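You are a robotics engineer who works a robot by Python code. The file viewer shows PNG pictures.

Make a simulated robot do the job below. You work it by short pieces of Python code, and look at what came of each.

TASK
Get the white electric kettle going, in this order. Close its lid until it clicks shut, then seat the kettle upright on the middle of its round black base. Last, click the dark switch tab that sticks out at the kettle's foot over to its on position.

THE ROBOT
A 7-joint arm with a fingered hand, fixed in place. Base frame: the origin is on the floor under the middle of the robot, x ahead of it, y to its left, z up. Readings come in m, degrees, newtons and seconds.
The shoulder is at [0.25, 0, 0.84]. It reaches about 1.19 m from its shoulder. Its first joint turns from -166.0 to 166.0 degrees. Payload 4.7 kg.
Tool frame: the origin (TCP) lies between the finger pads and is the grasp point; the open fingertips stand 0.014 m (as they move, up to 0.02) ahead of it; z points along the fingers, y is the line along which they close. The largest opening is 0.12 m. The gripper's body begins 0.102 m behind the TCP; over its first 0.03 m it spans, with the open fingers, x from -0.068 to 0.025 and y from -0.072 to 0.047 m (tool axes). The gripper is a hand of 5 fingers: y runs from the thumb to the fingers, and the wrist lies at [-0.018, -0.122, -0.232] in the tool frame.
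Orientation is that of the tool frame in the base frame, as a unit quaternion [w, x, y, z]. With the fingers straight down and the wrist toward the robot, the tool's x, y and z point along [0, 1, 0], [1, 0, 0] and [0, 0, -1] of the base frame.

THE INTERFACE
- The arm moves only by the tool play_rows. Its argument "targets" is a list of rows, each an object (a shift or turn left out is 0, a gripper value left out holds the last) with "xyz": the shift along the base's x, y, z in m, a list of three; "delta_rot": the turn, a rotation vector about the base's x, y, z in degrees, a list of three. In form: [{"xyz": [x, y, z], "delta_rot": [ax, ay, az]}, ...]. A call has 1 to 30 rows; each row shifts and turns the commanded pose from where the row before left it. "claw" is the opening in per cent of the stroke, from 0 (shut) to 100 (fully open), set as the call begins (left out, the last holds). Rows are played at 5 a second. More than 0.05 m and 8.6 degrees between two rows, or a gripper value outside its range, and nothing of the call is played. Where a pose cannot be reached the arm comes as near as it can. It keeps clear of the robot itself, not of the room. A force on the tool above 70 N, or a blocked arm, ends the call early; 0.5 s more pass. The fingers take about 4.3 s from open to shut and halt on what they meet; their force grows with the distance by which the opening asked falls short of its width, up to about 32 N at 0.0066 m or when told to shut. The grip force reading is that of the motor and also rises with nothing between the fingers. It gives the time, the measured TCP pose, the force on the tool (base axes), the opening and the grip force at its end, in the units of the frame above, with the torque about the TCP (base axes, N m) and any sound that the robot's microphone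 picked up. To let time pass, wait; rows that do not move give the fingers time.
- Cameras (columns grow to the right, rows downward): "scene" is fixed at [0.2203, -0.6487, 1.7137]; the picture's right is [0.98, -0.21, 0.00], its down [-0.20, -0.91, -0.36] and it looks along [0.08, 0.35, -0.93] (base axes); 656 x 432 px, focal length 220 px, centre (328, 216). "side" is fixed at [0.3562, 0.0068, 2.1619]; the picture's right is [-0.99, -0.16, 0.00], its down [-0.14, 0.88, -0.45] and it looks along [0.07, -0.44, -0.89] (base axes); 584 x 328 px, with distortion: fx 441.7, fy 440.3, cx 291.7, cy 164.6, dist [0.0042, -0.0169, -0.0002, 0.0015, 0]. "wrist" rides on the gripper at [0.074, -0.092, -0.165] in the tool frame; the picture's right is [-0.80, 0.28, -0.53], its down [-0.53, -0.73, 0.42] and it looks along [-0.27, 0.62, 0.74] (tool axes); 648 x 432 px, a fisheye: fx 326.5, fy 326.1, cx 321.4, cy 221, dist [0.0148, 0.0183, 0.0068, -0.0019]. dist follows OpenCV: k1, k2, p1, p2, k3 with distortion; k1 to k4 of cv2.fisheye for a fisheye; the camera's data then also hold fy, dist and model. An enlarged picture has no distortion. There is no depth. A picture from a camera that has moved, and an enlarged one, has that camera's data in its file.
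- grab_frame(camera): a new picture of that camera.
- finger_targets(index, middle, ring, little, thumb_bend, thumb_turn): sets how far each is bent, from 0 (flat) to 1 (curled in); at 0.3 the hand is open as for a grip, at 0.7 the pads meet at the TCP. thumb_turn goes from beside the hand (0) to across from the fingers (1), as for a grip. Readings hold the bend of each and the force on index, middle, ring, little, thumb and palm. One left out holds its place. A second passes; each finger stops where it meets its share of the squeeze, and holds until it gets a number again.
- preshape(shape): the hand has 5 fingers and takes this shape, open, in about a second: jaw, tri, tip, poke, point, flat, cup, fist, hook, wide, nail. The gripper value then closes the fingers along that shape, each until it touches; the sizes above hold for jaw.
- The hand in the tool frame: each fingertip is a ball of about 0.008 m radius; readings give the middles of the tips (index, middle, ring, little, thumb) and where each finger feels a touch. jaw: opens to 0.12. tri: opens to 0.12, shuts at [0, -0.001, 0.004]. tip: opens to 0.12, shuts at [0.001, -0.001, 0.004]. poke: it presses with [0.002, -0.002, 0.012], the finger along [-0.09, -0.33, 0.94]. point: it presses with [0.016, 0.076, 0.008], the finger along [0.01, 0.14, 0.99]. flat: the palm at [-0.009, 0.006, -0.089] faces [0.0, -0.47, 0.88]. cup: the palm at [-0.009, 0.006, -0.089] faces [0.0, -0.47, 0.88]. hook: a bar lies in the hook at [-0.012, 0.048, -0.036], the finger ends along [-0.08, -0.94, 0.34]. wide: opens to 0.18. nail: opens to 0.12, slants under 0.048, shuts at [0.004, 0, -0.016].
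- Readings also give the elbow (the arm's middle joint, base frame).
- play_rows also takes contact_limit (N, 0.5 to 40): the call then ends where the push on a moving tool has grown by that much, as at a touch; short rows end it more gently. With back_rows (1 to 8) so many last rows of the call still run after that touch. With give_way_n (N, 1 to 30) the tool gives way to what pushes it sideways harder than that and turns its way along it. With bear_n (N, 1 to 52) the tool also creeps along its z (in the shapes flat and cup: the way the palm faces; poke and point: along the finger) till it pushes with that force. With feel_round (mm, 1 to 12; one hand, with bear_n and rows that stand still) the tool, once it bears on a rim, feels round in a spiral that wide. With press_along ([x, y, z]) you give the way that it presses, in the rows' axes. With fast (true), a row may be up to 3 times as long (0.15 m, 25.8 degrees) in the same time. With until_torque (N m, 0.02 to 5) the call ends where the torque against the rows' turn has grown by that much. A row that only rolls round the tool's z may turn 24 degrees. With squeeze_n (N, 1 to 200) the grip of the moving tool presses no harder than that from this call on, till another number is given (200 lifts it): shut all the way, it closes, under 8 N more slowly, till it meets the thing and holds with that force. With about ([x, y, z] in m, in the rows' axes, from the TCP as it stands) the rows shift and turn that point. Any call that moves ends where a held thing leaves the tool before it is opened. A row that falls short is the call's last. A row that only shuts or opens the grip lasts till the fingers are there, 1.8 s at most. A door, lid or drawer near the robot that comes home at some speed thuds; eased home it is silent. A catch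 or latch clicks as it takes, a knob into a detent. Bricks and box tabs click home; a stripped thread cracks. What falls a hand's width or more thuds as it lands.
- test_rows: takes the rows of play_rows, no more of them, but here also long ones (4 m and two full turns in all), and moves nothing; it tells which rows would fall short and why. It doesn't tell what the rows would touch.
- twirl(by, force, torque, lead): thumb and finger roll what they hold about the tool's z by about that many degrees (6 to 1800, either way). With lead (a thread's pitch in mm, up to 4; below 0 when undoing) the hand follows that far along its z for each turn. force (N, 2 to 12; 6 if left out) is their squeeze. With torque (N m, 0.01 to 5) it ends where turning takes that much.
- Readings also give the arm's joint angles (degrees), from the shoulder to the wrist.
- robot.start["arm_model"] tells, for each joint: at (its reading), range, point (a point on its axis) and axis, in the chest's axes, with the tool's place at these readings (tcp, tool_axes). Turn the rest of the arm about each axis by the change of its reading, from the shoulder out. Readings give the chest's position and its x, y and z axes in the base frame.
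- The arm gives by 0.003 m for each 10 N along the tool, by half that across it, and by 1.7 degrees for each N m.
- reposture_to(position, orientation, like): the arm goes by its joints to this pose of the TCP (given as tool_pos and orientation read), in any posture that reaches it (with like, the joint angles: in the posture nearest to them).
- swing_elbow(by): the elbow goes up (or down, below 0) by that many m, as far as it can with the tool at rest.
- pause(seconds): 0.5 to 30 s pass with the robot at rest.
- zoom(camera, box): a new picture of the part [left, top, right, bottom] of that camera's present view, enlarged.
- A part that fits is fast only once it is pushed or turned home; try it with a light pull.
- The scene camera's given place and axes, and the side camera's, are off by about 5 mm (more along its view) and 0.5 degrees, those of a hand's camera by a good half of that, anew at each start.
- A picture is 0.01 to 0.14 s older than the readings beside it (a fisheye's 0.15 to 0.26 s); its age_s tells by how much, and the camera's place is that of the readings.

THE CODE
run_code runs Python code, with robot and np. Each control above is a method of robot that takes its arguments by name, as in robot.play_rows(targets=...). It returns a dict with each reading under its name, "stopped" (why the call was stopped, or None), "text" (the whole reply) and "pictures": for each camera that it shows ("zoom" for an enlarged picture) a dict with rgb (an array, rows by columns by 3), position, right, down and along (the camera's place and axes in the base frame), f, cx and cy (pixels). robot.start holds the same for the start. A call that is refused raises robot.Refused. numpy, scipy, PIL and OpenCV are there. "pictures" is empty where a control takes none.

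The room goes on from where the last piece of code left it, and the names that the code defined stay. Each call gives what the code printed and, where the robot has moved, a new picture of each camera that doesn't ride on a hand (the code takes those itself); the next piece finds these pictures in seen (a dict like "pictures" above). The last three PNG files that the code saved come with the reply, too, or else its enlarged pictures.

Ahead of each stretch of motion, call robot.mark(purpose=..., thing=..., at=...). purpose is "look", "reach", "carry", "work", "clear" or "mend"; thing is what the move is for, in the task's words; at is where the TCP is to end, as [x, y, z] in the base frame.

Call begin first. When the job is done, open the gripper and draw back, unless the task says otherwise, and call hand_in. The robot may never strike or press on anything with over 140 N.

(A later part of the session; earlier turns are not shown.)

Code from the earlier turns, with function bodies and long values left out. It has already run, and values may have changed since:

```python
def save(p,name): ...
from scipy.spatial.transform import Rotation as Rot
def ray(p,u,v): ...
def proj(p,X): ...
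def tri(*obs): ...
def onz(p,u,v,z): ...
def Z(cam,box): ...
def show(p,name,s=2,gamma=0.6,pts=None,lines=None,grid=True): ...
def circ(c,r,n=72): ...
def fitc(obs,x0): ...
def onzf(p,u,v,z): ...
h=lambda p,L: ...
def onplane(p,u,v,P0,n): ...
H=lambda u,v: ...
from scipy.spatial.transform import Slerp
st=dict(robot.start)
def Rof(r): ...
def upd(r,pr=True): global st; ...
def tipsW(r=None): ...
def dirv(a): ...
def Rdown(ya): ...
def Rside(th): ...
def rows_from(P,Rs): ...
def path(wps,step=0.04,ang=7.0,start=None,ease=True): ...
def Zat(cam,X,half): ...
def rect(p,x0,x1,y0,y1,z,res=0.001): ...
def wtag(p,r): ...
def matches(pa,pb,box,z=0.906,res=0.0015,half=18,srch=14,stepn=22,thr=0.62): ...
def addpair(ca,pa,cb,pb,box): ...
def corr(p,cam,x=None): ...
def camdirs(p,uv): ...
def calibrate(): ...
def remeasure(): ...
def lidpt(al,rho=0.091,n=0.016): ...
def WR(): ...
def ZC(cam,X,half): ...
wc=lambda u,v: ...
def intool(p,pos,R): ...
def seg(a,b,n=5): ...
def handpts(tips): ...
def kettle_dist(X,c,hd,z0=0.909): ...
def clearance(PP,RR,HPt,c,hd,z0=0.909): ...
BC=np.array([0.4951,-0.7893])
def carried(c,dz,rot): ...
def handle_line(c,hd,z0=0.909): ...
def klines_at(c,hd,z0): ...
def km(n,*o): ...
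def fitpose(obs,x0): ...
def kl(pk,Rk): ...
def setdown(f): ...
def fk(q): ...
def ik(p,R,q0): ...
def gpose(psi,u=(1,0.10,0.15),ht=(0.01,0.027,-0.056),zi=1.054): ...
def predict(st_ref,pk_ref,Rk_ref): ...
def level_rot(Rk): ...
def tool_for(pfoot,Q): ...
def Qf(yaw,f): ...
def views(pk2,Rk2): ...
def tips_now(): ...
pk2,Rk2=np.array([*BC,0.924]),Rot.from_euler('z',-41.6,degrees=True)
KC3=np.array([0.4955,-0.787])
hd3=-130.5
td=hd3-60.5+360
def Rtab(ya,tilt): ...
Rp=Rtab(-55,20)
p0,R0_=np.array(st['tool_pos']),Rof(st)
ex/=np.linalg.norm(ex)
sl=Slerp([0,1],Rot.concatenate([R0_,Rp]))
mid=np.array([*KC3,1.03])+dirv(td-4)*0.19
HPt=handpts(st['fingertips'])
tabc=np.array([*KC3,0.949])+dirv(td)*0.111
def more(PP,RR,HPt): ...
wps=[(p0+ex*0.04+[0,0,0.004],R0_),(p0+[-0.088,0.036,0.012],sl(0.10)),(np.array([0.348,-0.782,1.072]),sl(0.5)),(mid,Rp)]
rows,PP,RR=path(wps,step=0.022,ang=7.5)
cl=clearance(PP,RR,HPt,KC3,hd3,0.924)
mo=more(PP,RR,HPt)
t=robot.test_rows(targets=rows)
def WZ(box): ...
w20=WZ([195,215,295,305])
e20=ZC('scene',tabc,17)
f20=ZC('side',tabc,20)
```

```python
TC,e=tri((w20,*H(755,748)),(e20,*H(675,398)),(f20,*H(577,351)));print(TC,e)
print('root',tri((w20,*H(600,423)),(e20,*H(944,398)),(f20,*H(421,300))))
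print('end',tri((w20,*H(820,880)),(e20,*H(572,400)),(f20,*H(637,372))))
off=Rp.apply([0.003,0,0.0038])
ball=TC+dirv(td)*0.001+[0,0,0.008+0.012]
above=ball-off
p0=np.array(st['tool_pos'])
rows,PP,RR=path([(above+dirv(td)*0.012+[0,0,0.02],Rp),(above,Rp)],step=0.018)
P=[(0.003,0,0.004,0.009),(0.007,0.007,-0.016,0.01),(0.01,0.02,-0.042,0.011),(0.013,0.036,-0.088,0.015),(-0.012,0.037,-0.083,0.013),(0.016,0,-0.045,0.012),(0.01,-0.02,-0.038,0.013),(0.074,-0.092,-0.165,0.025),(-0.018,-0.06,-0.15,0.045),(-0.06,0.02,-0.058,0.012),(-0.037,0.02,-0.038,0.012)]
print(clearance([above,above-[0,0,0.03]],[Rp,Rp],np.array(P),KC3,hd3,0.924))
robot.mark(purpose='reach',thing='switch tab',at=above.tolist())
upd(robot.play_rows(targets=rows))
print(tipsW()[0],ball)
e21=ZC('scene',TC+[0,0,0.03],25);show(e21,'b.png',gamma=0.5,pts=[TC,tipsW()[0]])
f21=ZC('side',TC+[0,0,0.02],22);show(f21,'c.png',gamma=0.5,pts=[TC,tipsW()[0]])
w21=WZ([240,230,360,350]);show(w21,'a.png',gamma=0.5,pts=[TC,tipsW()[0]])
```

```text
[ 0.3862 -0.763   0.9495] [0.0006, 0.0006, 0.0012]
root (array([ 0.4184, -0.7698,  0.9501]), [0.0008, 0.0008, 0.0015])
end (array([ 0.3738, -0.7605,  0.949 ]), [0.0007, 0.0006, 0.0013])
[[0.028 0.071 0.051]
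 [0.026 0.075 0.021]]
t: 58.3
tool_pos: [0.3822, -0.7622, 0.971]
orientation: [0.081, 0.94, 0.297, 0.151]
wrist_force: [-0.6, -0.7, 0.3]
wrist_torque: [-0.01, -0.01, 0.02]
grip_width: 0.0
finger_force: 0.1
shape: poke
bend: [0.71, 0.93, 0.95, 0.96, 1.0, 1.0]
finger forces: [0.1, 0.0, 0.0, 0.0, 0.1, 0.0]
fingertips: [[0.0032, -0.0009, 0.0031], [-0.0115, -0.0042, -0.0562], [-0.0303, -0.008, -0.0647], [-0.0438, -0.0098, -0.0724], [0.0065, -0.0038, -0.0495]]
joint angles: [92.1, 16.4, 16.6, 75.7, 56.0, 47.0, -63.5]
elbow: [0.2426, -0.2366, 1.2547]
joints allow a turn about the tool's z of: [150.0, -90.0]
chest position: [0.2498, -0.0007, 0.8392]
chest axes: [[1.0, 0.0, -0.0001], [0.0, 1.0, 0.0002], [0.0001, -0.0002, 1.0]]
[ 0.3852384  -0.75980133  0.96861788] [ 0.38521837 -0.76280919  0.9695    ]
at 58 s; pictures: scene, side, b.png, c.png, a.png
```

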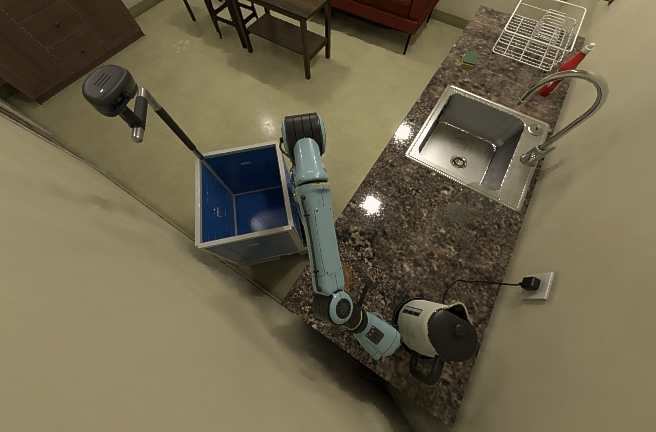

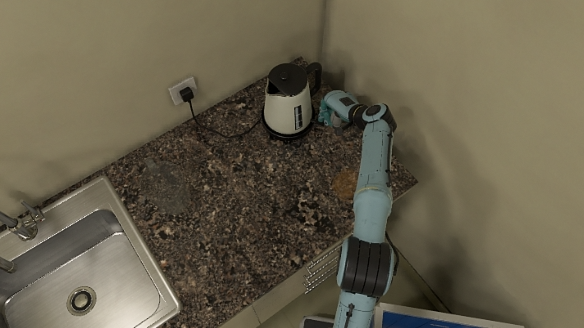

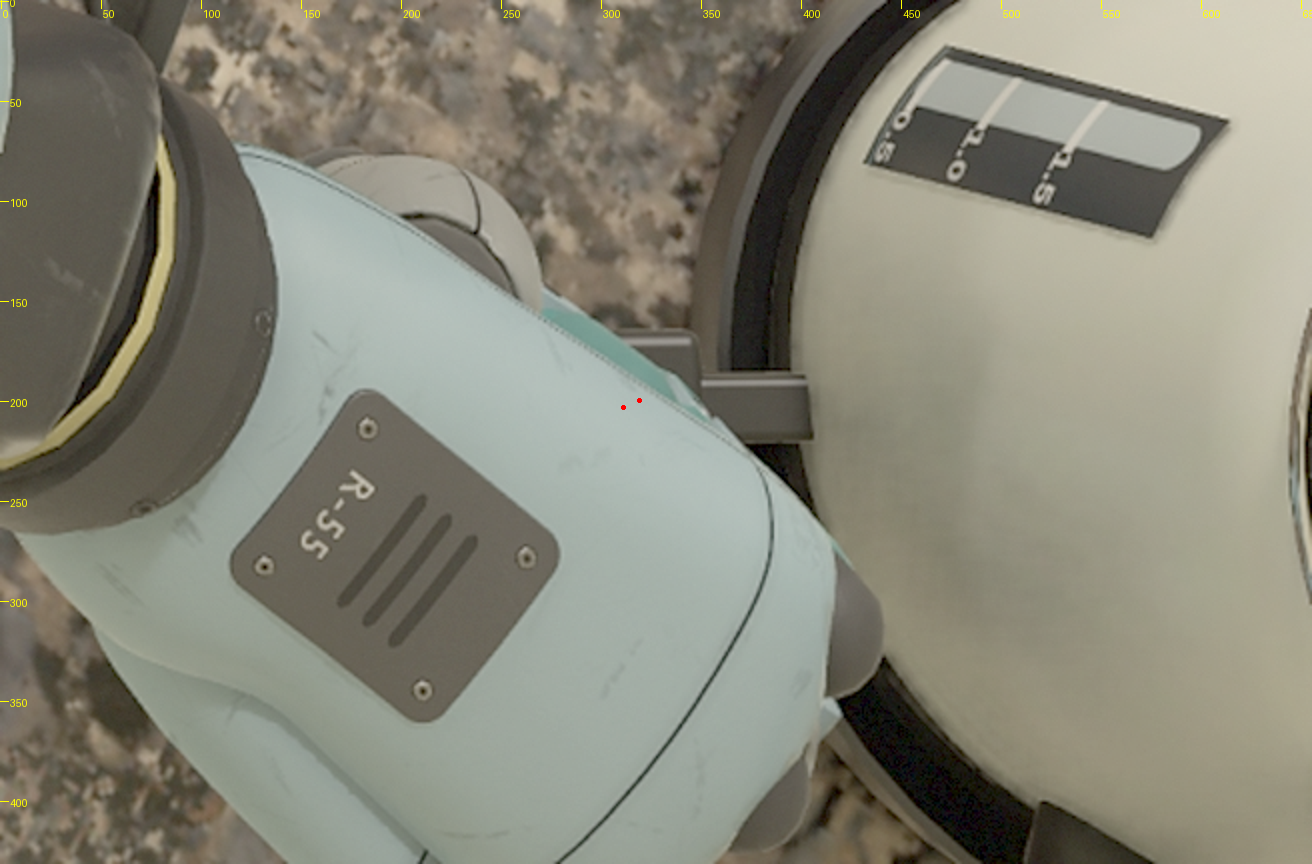

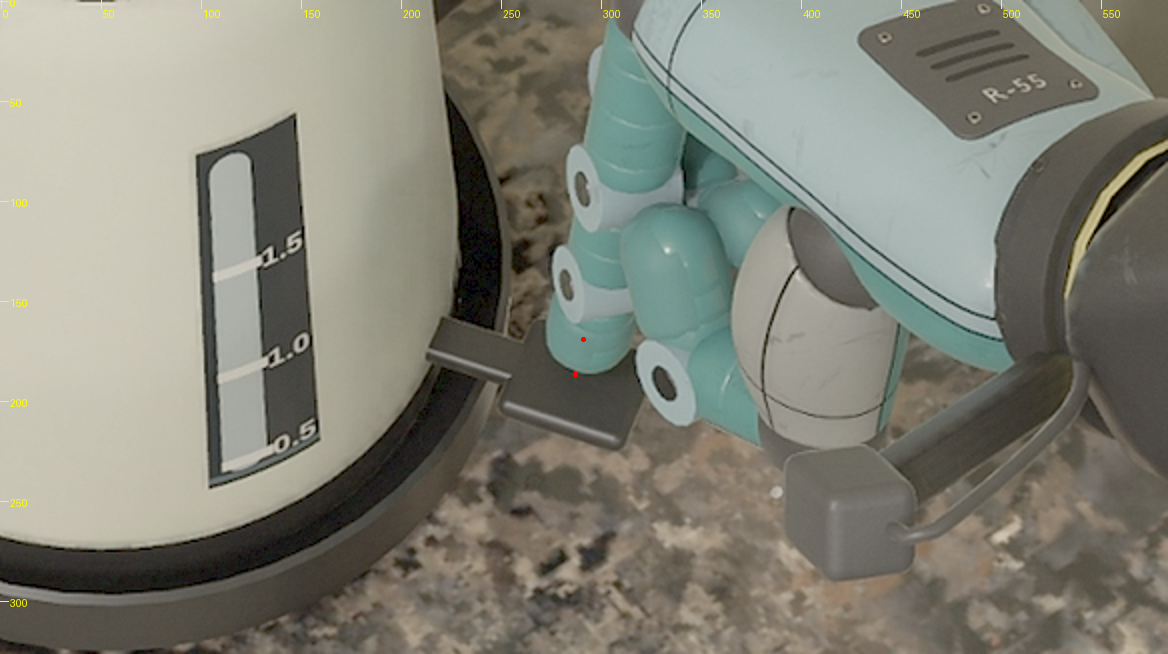

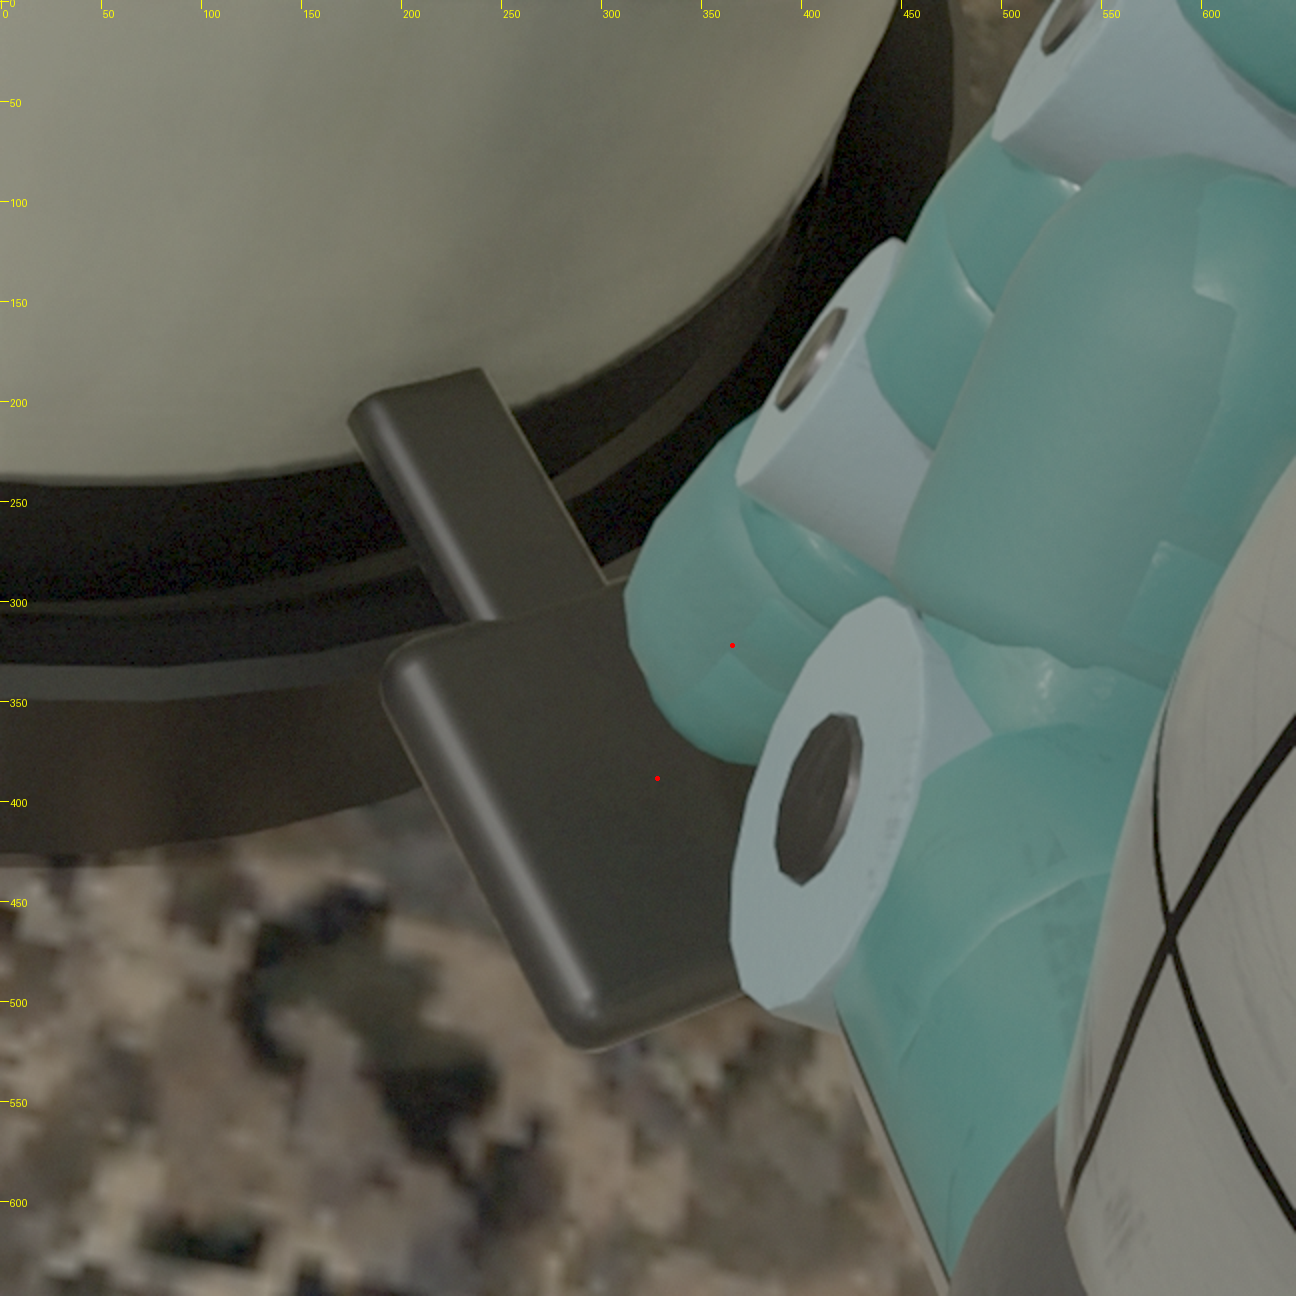

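```python
robot.mark(purpose='work',thing='switch tab',at=(above-[0,0,0.024]).tolist())
rows=[{'xyz':[0.0006,-0.0007,-0.003]}]*3+[{'xyz':[0.0001,0,-0.002]}]*10
upd(robot.play_rows(targets=rows,contact_limit=9))
print(tipsW()[0])
f22=ZC('side',TC+[0,0,0.02],22);show(f22,'c.png',gamma=0.5,pts=[TC,tipsW()[0]])
w22=WZ([220,210,360,350]);show(w22,'a.png',gamma=0.5,pts=[TC,tipsW()[0]])
```

```text
t: 61.5
tool_pos: [0.3844, -0.7659, 0.9527]
orientation: [0.083, 0.939, 0.296, 0.153]
wrist_force: [-0.9, 0.8, 2.2]
wrist_torque: [0.0, -0.01, 0.04]
grip_width: 0.0
finger_force: 0.0
shape: poke
bend: [0.71, 0.93, 0.95, 0.96, 1.0, 1.0]
finger forces: [2.6, 0.0, 0.0, 0.0, 0.1, 0.0]
fingertips: [[0.0029, 0.0003, 0.0035], [-0.0115, -0.0042, -0.0562], [-0.0303, -0.008, -0.0647], [-0.0438, -0.0098, -0.0724], [0.0065, -0.0038, -0.0495]]
touch: [[0.0065, 0.0042, 0.0126], -, -, -, -]
joint angles: [92.0, 16.4, 18.1, 76.3, 58.3, 45.7, -66.2]
elbow: [0.2397, -0.2421, 1.2525]
joints allow a turn about the tool's z of: [160.0, -100.0]
chest position: [0.2497, -0.0007, 0.8392]
chest axes: [[1.0, -0.0001, 0.0], [0.0001, 1.0, 0.0001], [0.0, -0.0001, 1.0]]
heard: click
stopped in row 13: the force on the tool changed by as much as was asked; the commanded pose now lies on the row's line, as far along as the tool got
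[ 0.3879931  -0.76468556  0.95017715]
at 62 s; pictures: scene, side, c.png, a.png
```

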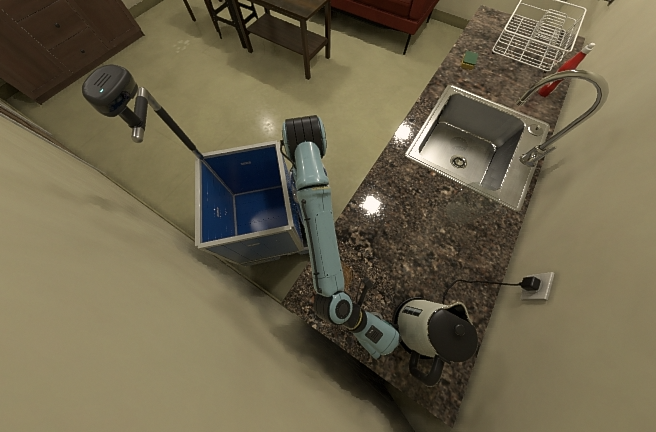

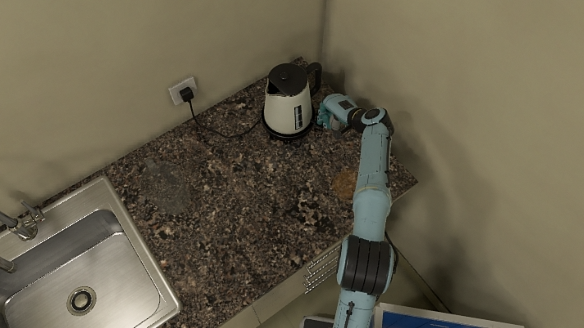

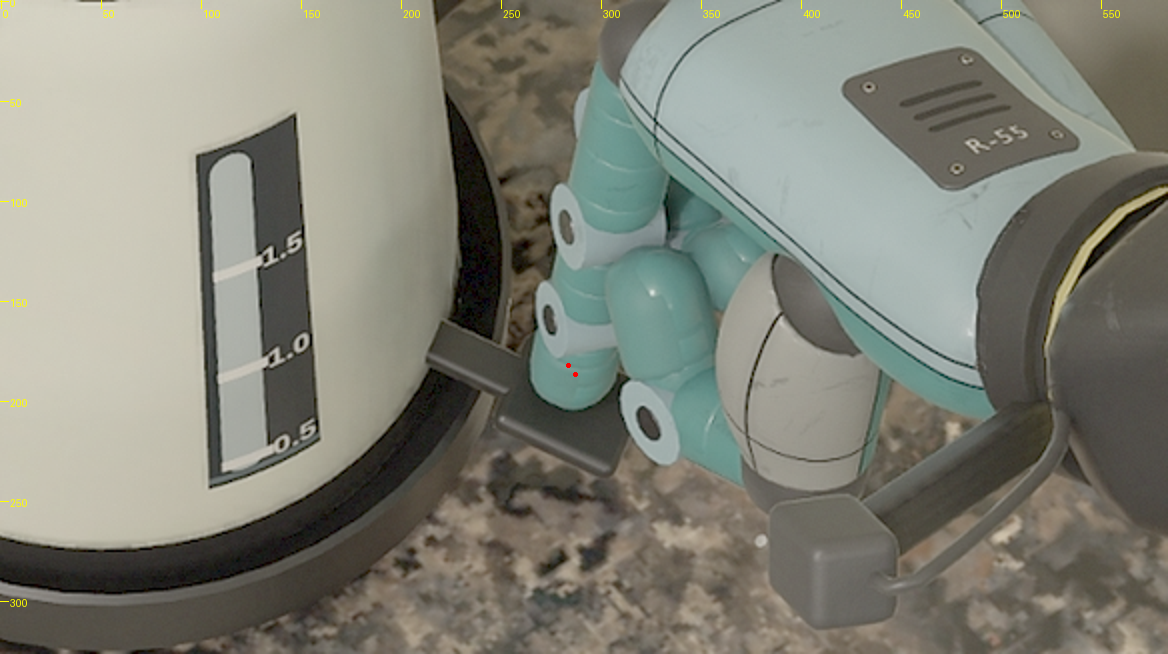

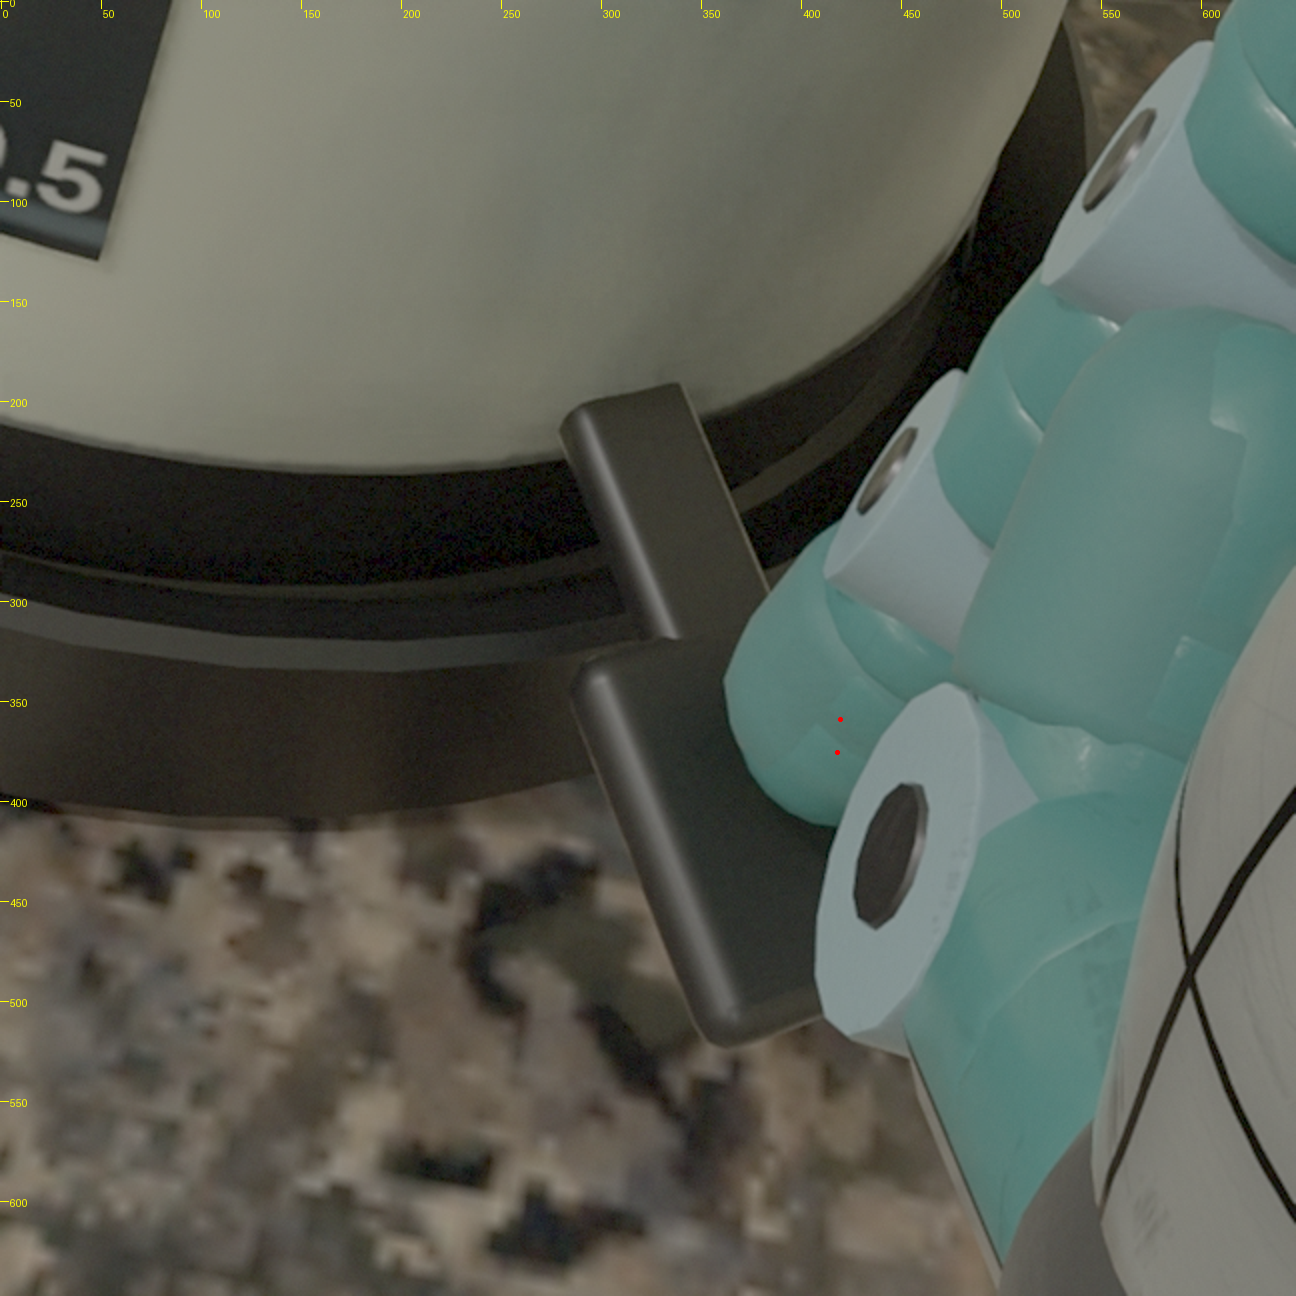

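```python
p0=np.array(st['tool_pos']);end=np.array([0.35,-0.63,1.09])
rows,PP,RR=path([(p0+[-0.004,0.002,0.03],Rp),(end,Rtab(-60,10))],step=0.025)
robot.mark(purpose='clear',thing='switch tab',at=end.tolist())
upd(robot.play_rows(targets=rows))
f23=ZC('side',tabc,20);show(f23,'c.png',gamma=0.5,pts=[TC])
e23=ZC('scene',tabc,17);show(e23,'b.png',gamma=0.5,pts=[TC])
w=WR();show(w,'a.png',gamma=0.6,pts=[TC])
```

```text
t: 64.4
tool_pos: [0.3465, -0.6282, 1.089]
orientation: [0.039, 0.962, 0.258, 0.076]
wrist_force: [0.6, 0.3, 1.1]
wrist_torque: [-0.02, 0.02, -0.01]
grip_width: 0.0
finger_force: 0.0
shape: poke
bend: [0.71, 0.93, 0.95, 0.96, 1.0, 1.0]
finger forces: [0.1, 0.0, 0.0, 0.0, 0.1, 0.0]
fingertips: [[0.0029, 0.0003, 0.0035], [-0.0115, -0.0042, -0.0562], [-0.0303, -0.008, -0.0647], [-0.0438, -0.0098, -0.0724], [0.0065, -0.0038, -0.0495]]
joint angles: [91.9, -0.5, 12.0, 85.8, 34.7, 51.7, -43.7]
elbow: [0.248, -0.0899, 1.3135]
joints allow a turn about the tool's z of: [140.0, -100.0]
chest position: [0.2498, -0.0007, 0.8392]
chest axes: [[1.0, 0.0, -0.0001], [0.0, 1.0, 0.0001], [0.0001, -0.0001, 1.0]]
at 64 s; pictures: scene, side, c.png, b.png, a.png
```

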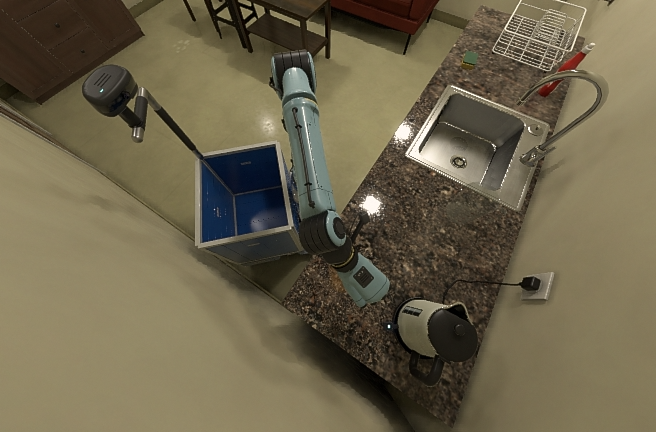

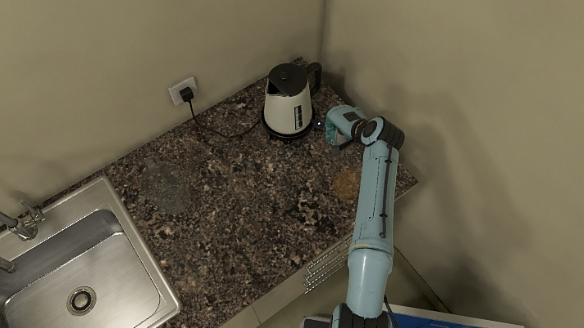

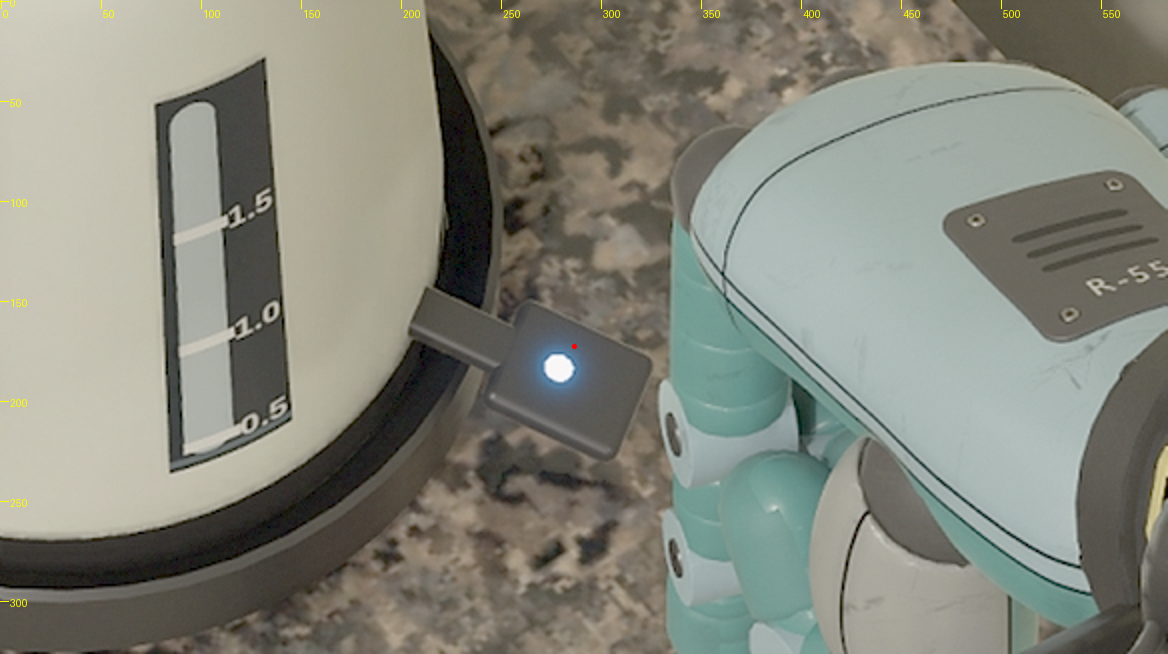

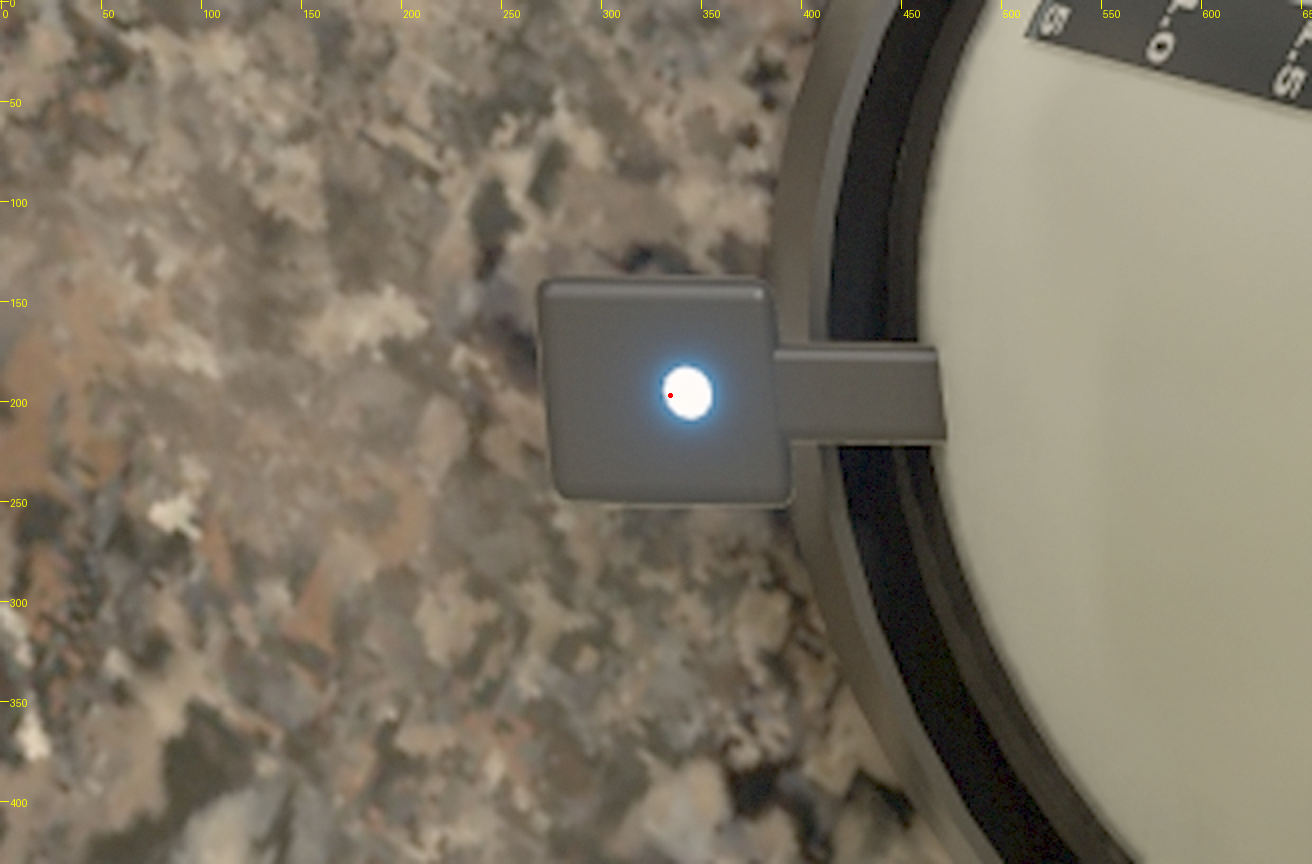

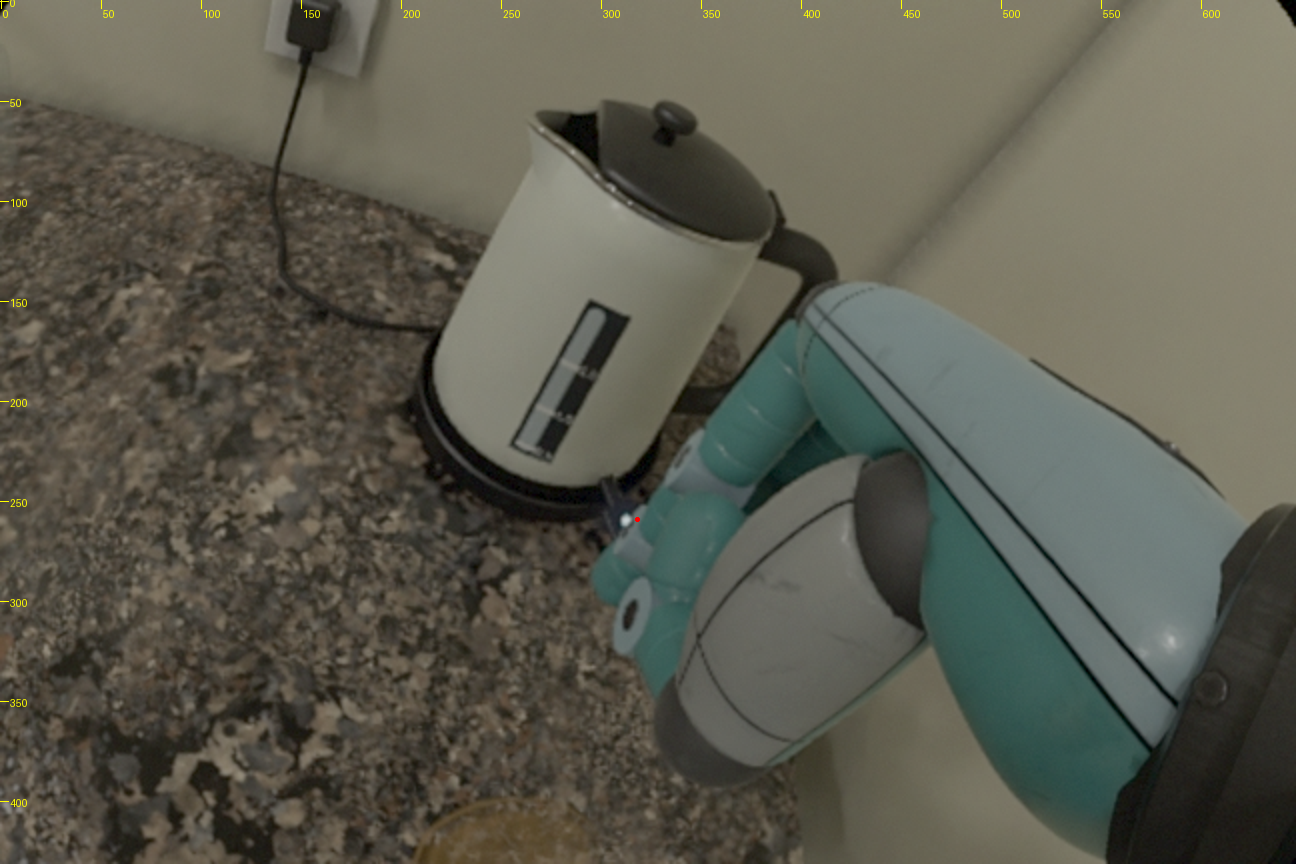

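```python
upd(robot.preshape(shape='jaw'))
e=ZC('scene',[0.48,-0.79,1.0],55);show(e,'a.png',lines=[circ([*BC,0.9305],0.0903)[15:52]])
f=ZC('side',[0.48,-0.79,1.0],48);show(f,'b.png')
show(Z('scene',[425,180,505,240]),'c.png',gamma=0.7)
```

```text
t: 65.3
tool_pos: [0.3467, -0.6284, 1.0888]
orientation: [0.039, 0.962, 0.259, 0.076]
wrist_force: [0.6, 0.3, 0.2]
wrist_torque: [-0.01, -0.01, 0.06]
grip_width: 0.112
finger_force: 0.1
shape: jaw
bend: [0.33, 0.32, 0.36, 0.41, 0.34, 0.99]
finger forces: [0.1, 0.0, 0.1, 0.1, 0.1, 0.0]
fingertips: [[0.0052, 0.0602, 0.0053], [-0.0126, 0.0655, 0.0041], [-0.0338, 0.0605, 0.0026], [-0.0524, 0.0569, -0.0174], [-0.0004, -0.0653, 0.0037]]
joint angles: [91.9, -0.4, 12.0, 85.7, 34.7, 51.7, -43.7]
elbow: [0.2482, -0.088, 1.311]
chest position: [0.2498, -0.0007, 0.8392]
chest axes: [[1.0, 0.0, -0.0001], [0.0, 1.0, 0.0001], [0.0001, -0.0001, 1.0]]
at 66 s; pictures: scene, side, a.png, b.png, c.png
```

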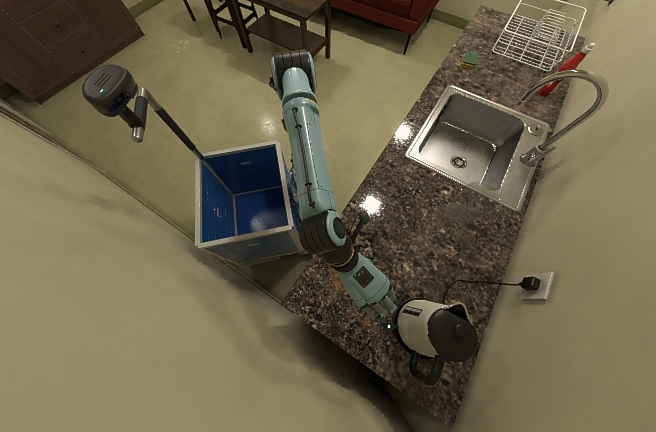

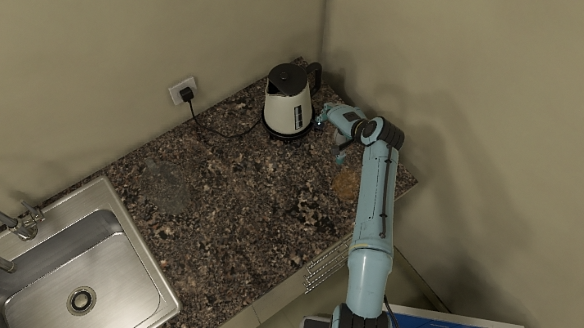

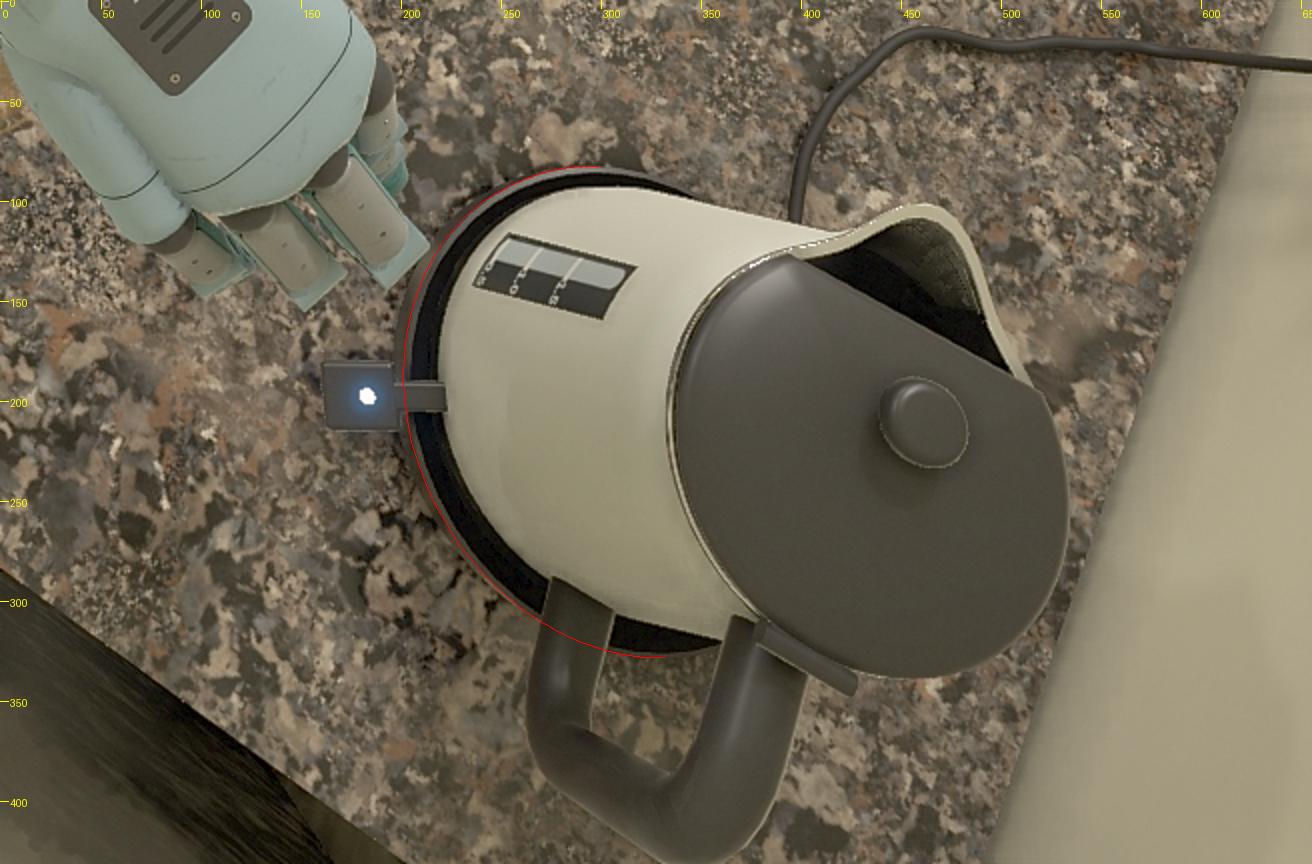

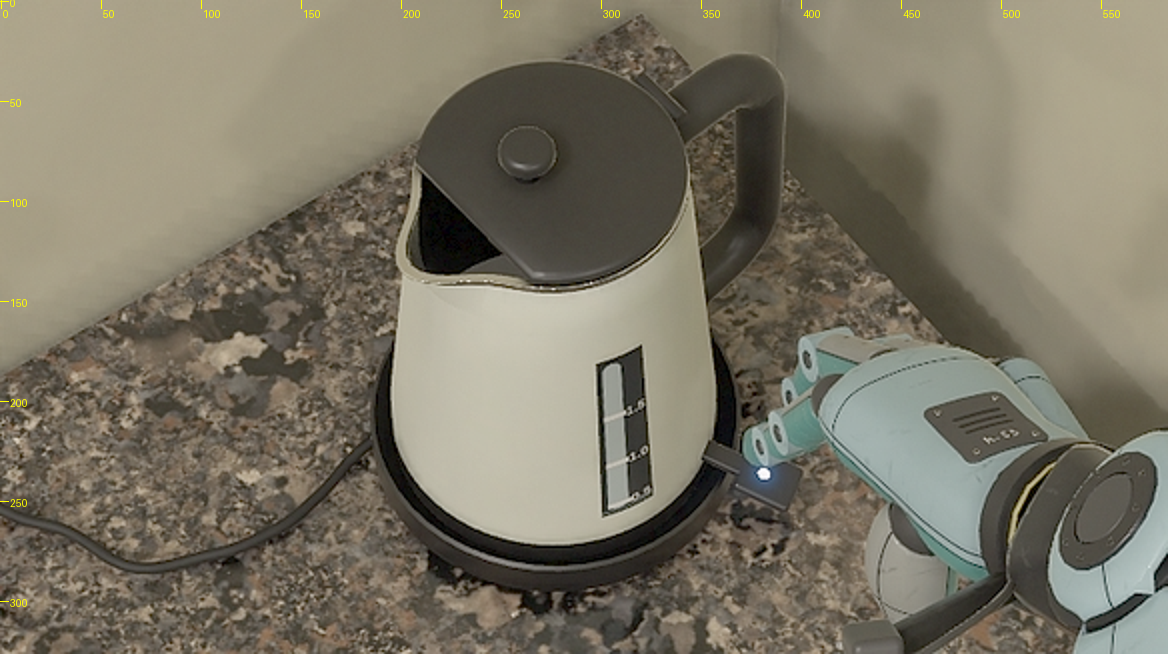

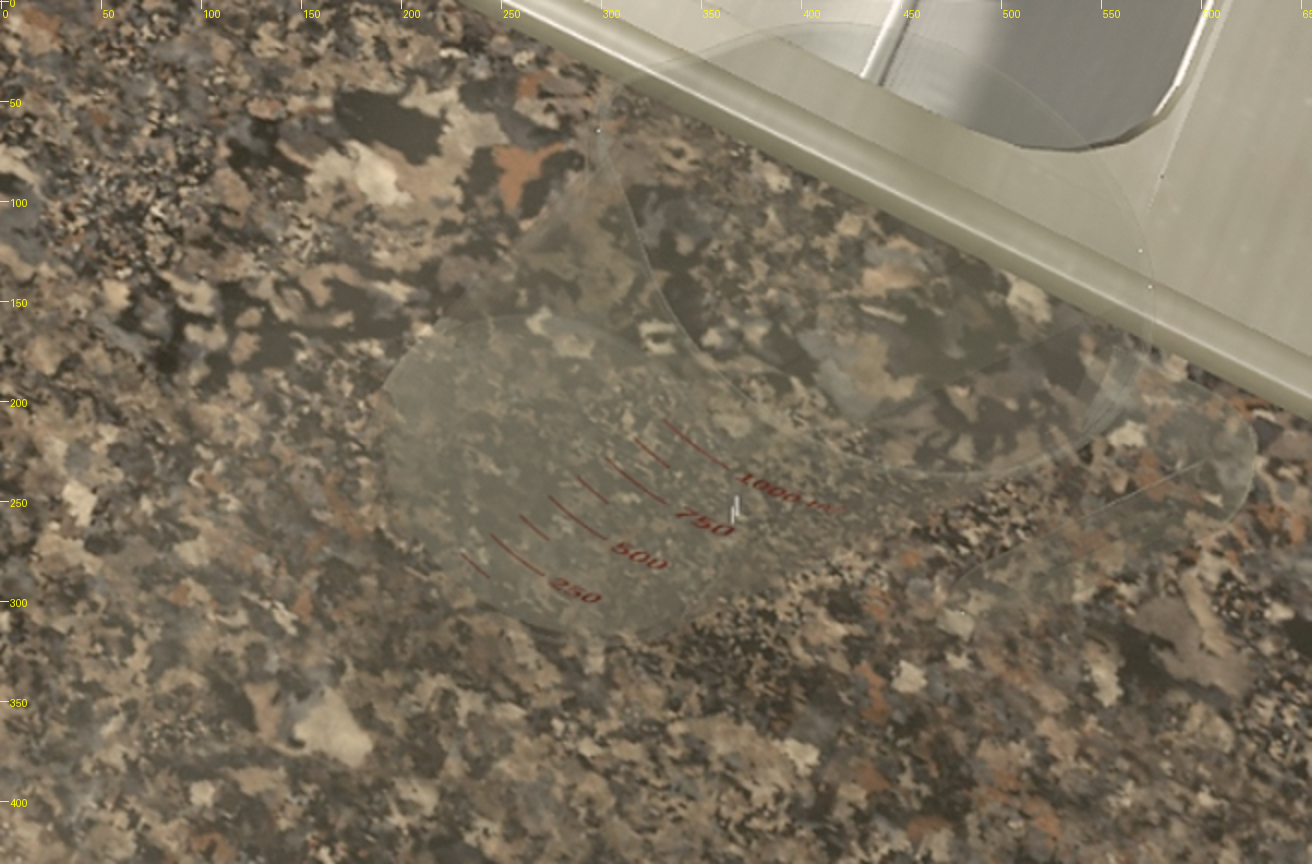

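Request:
hand_in()

```text
Handed in.
```

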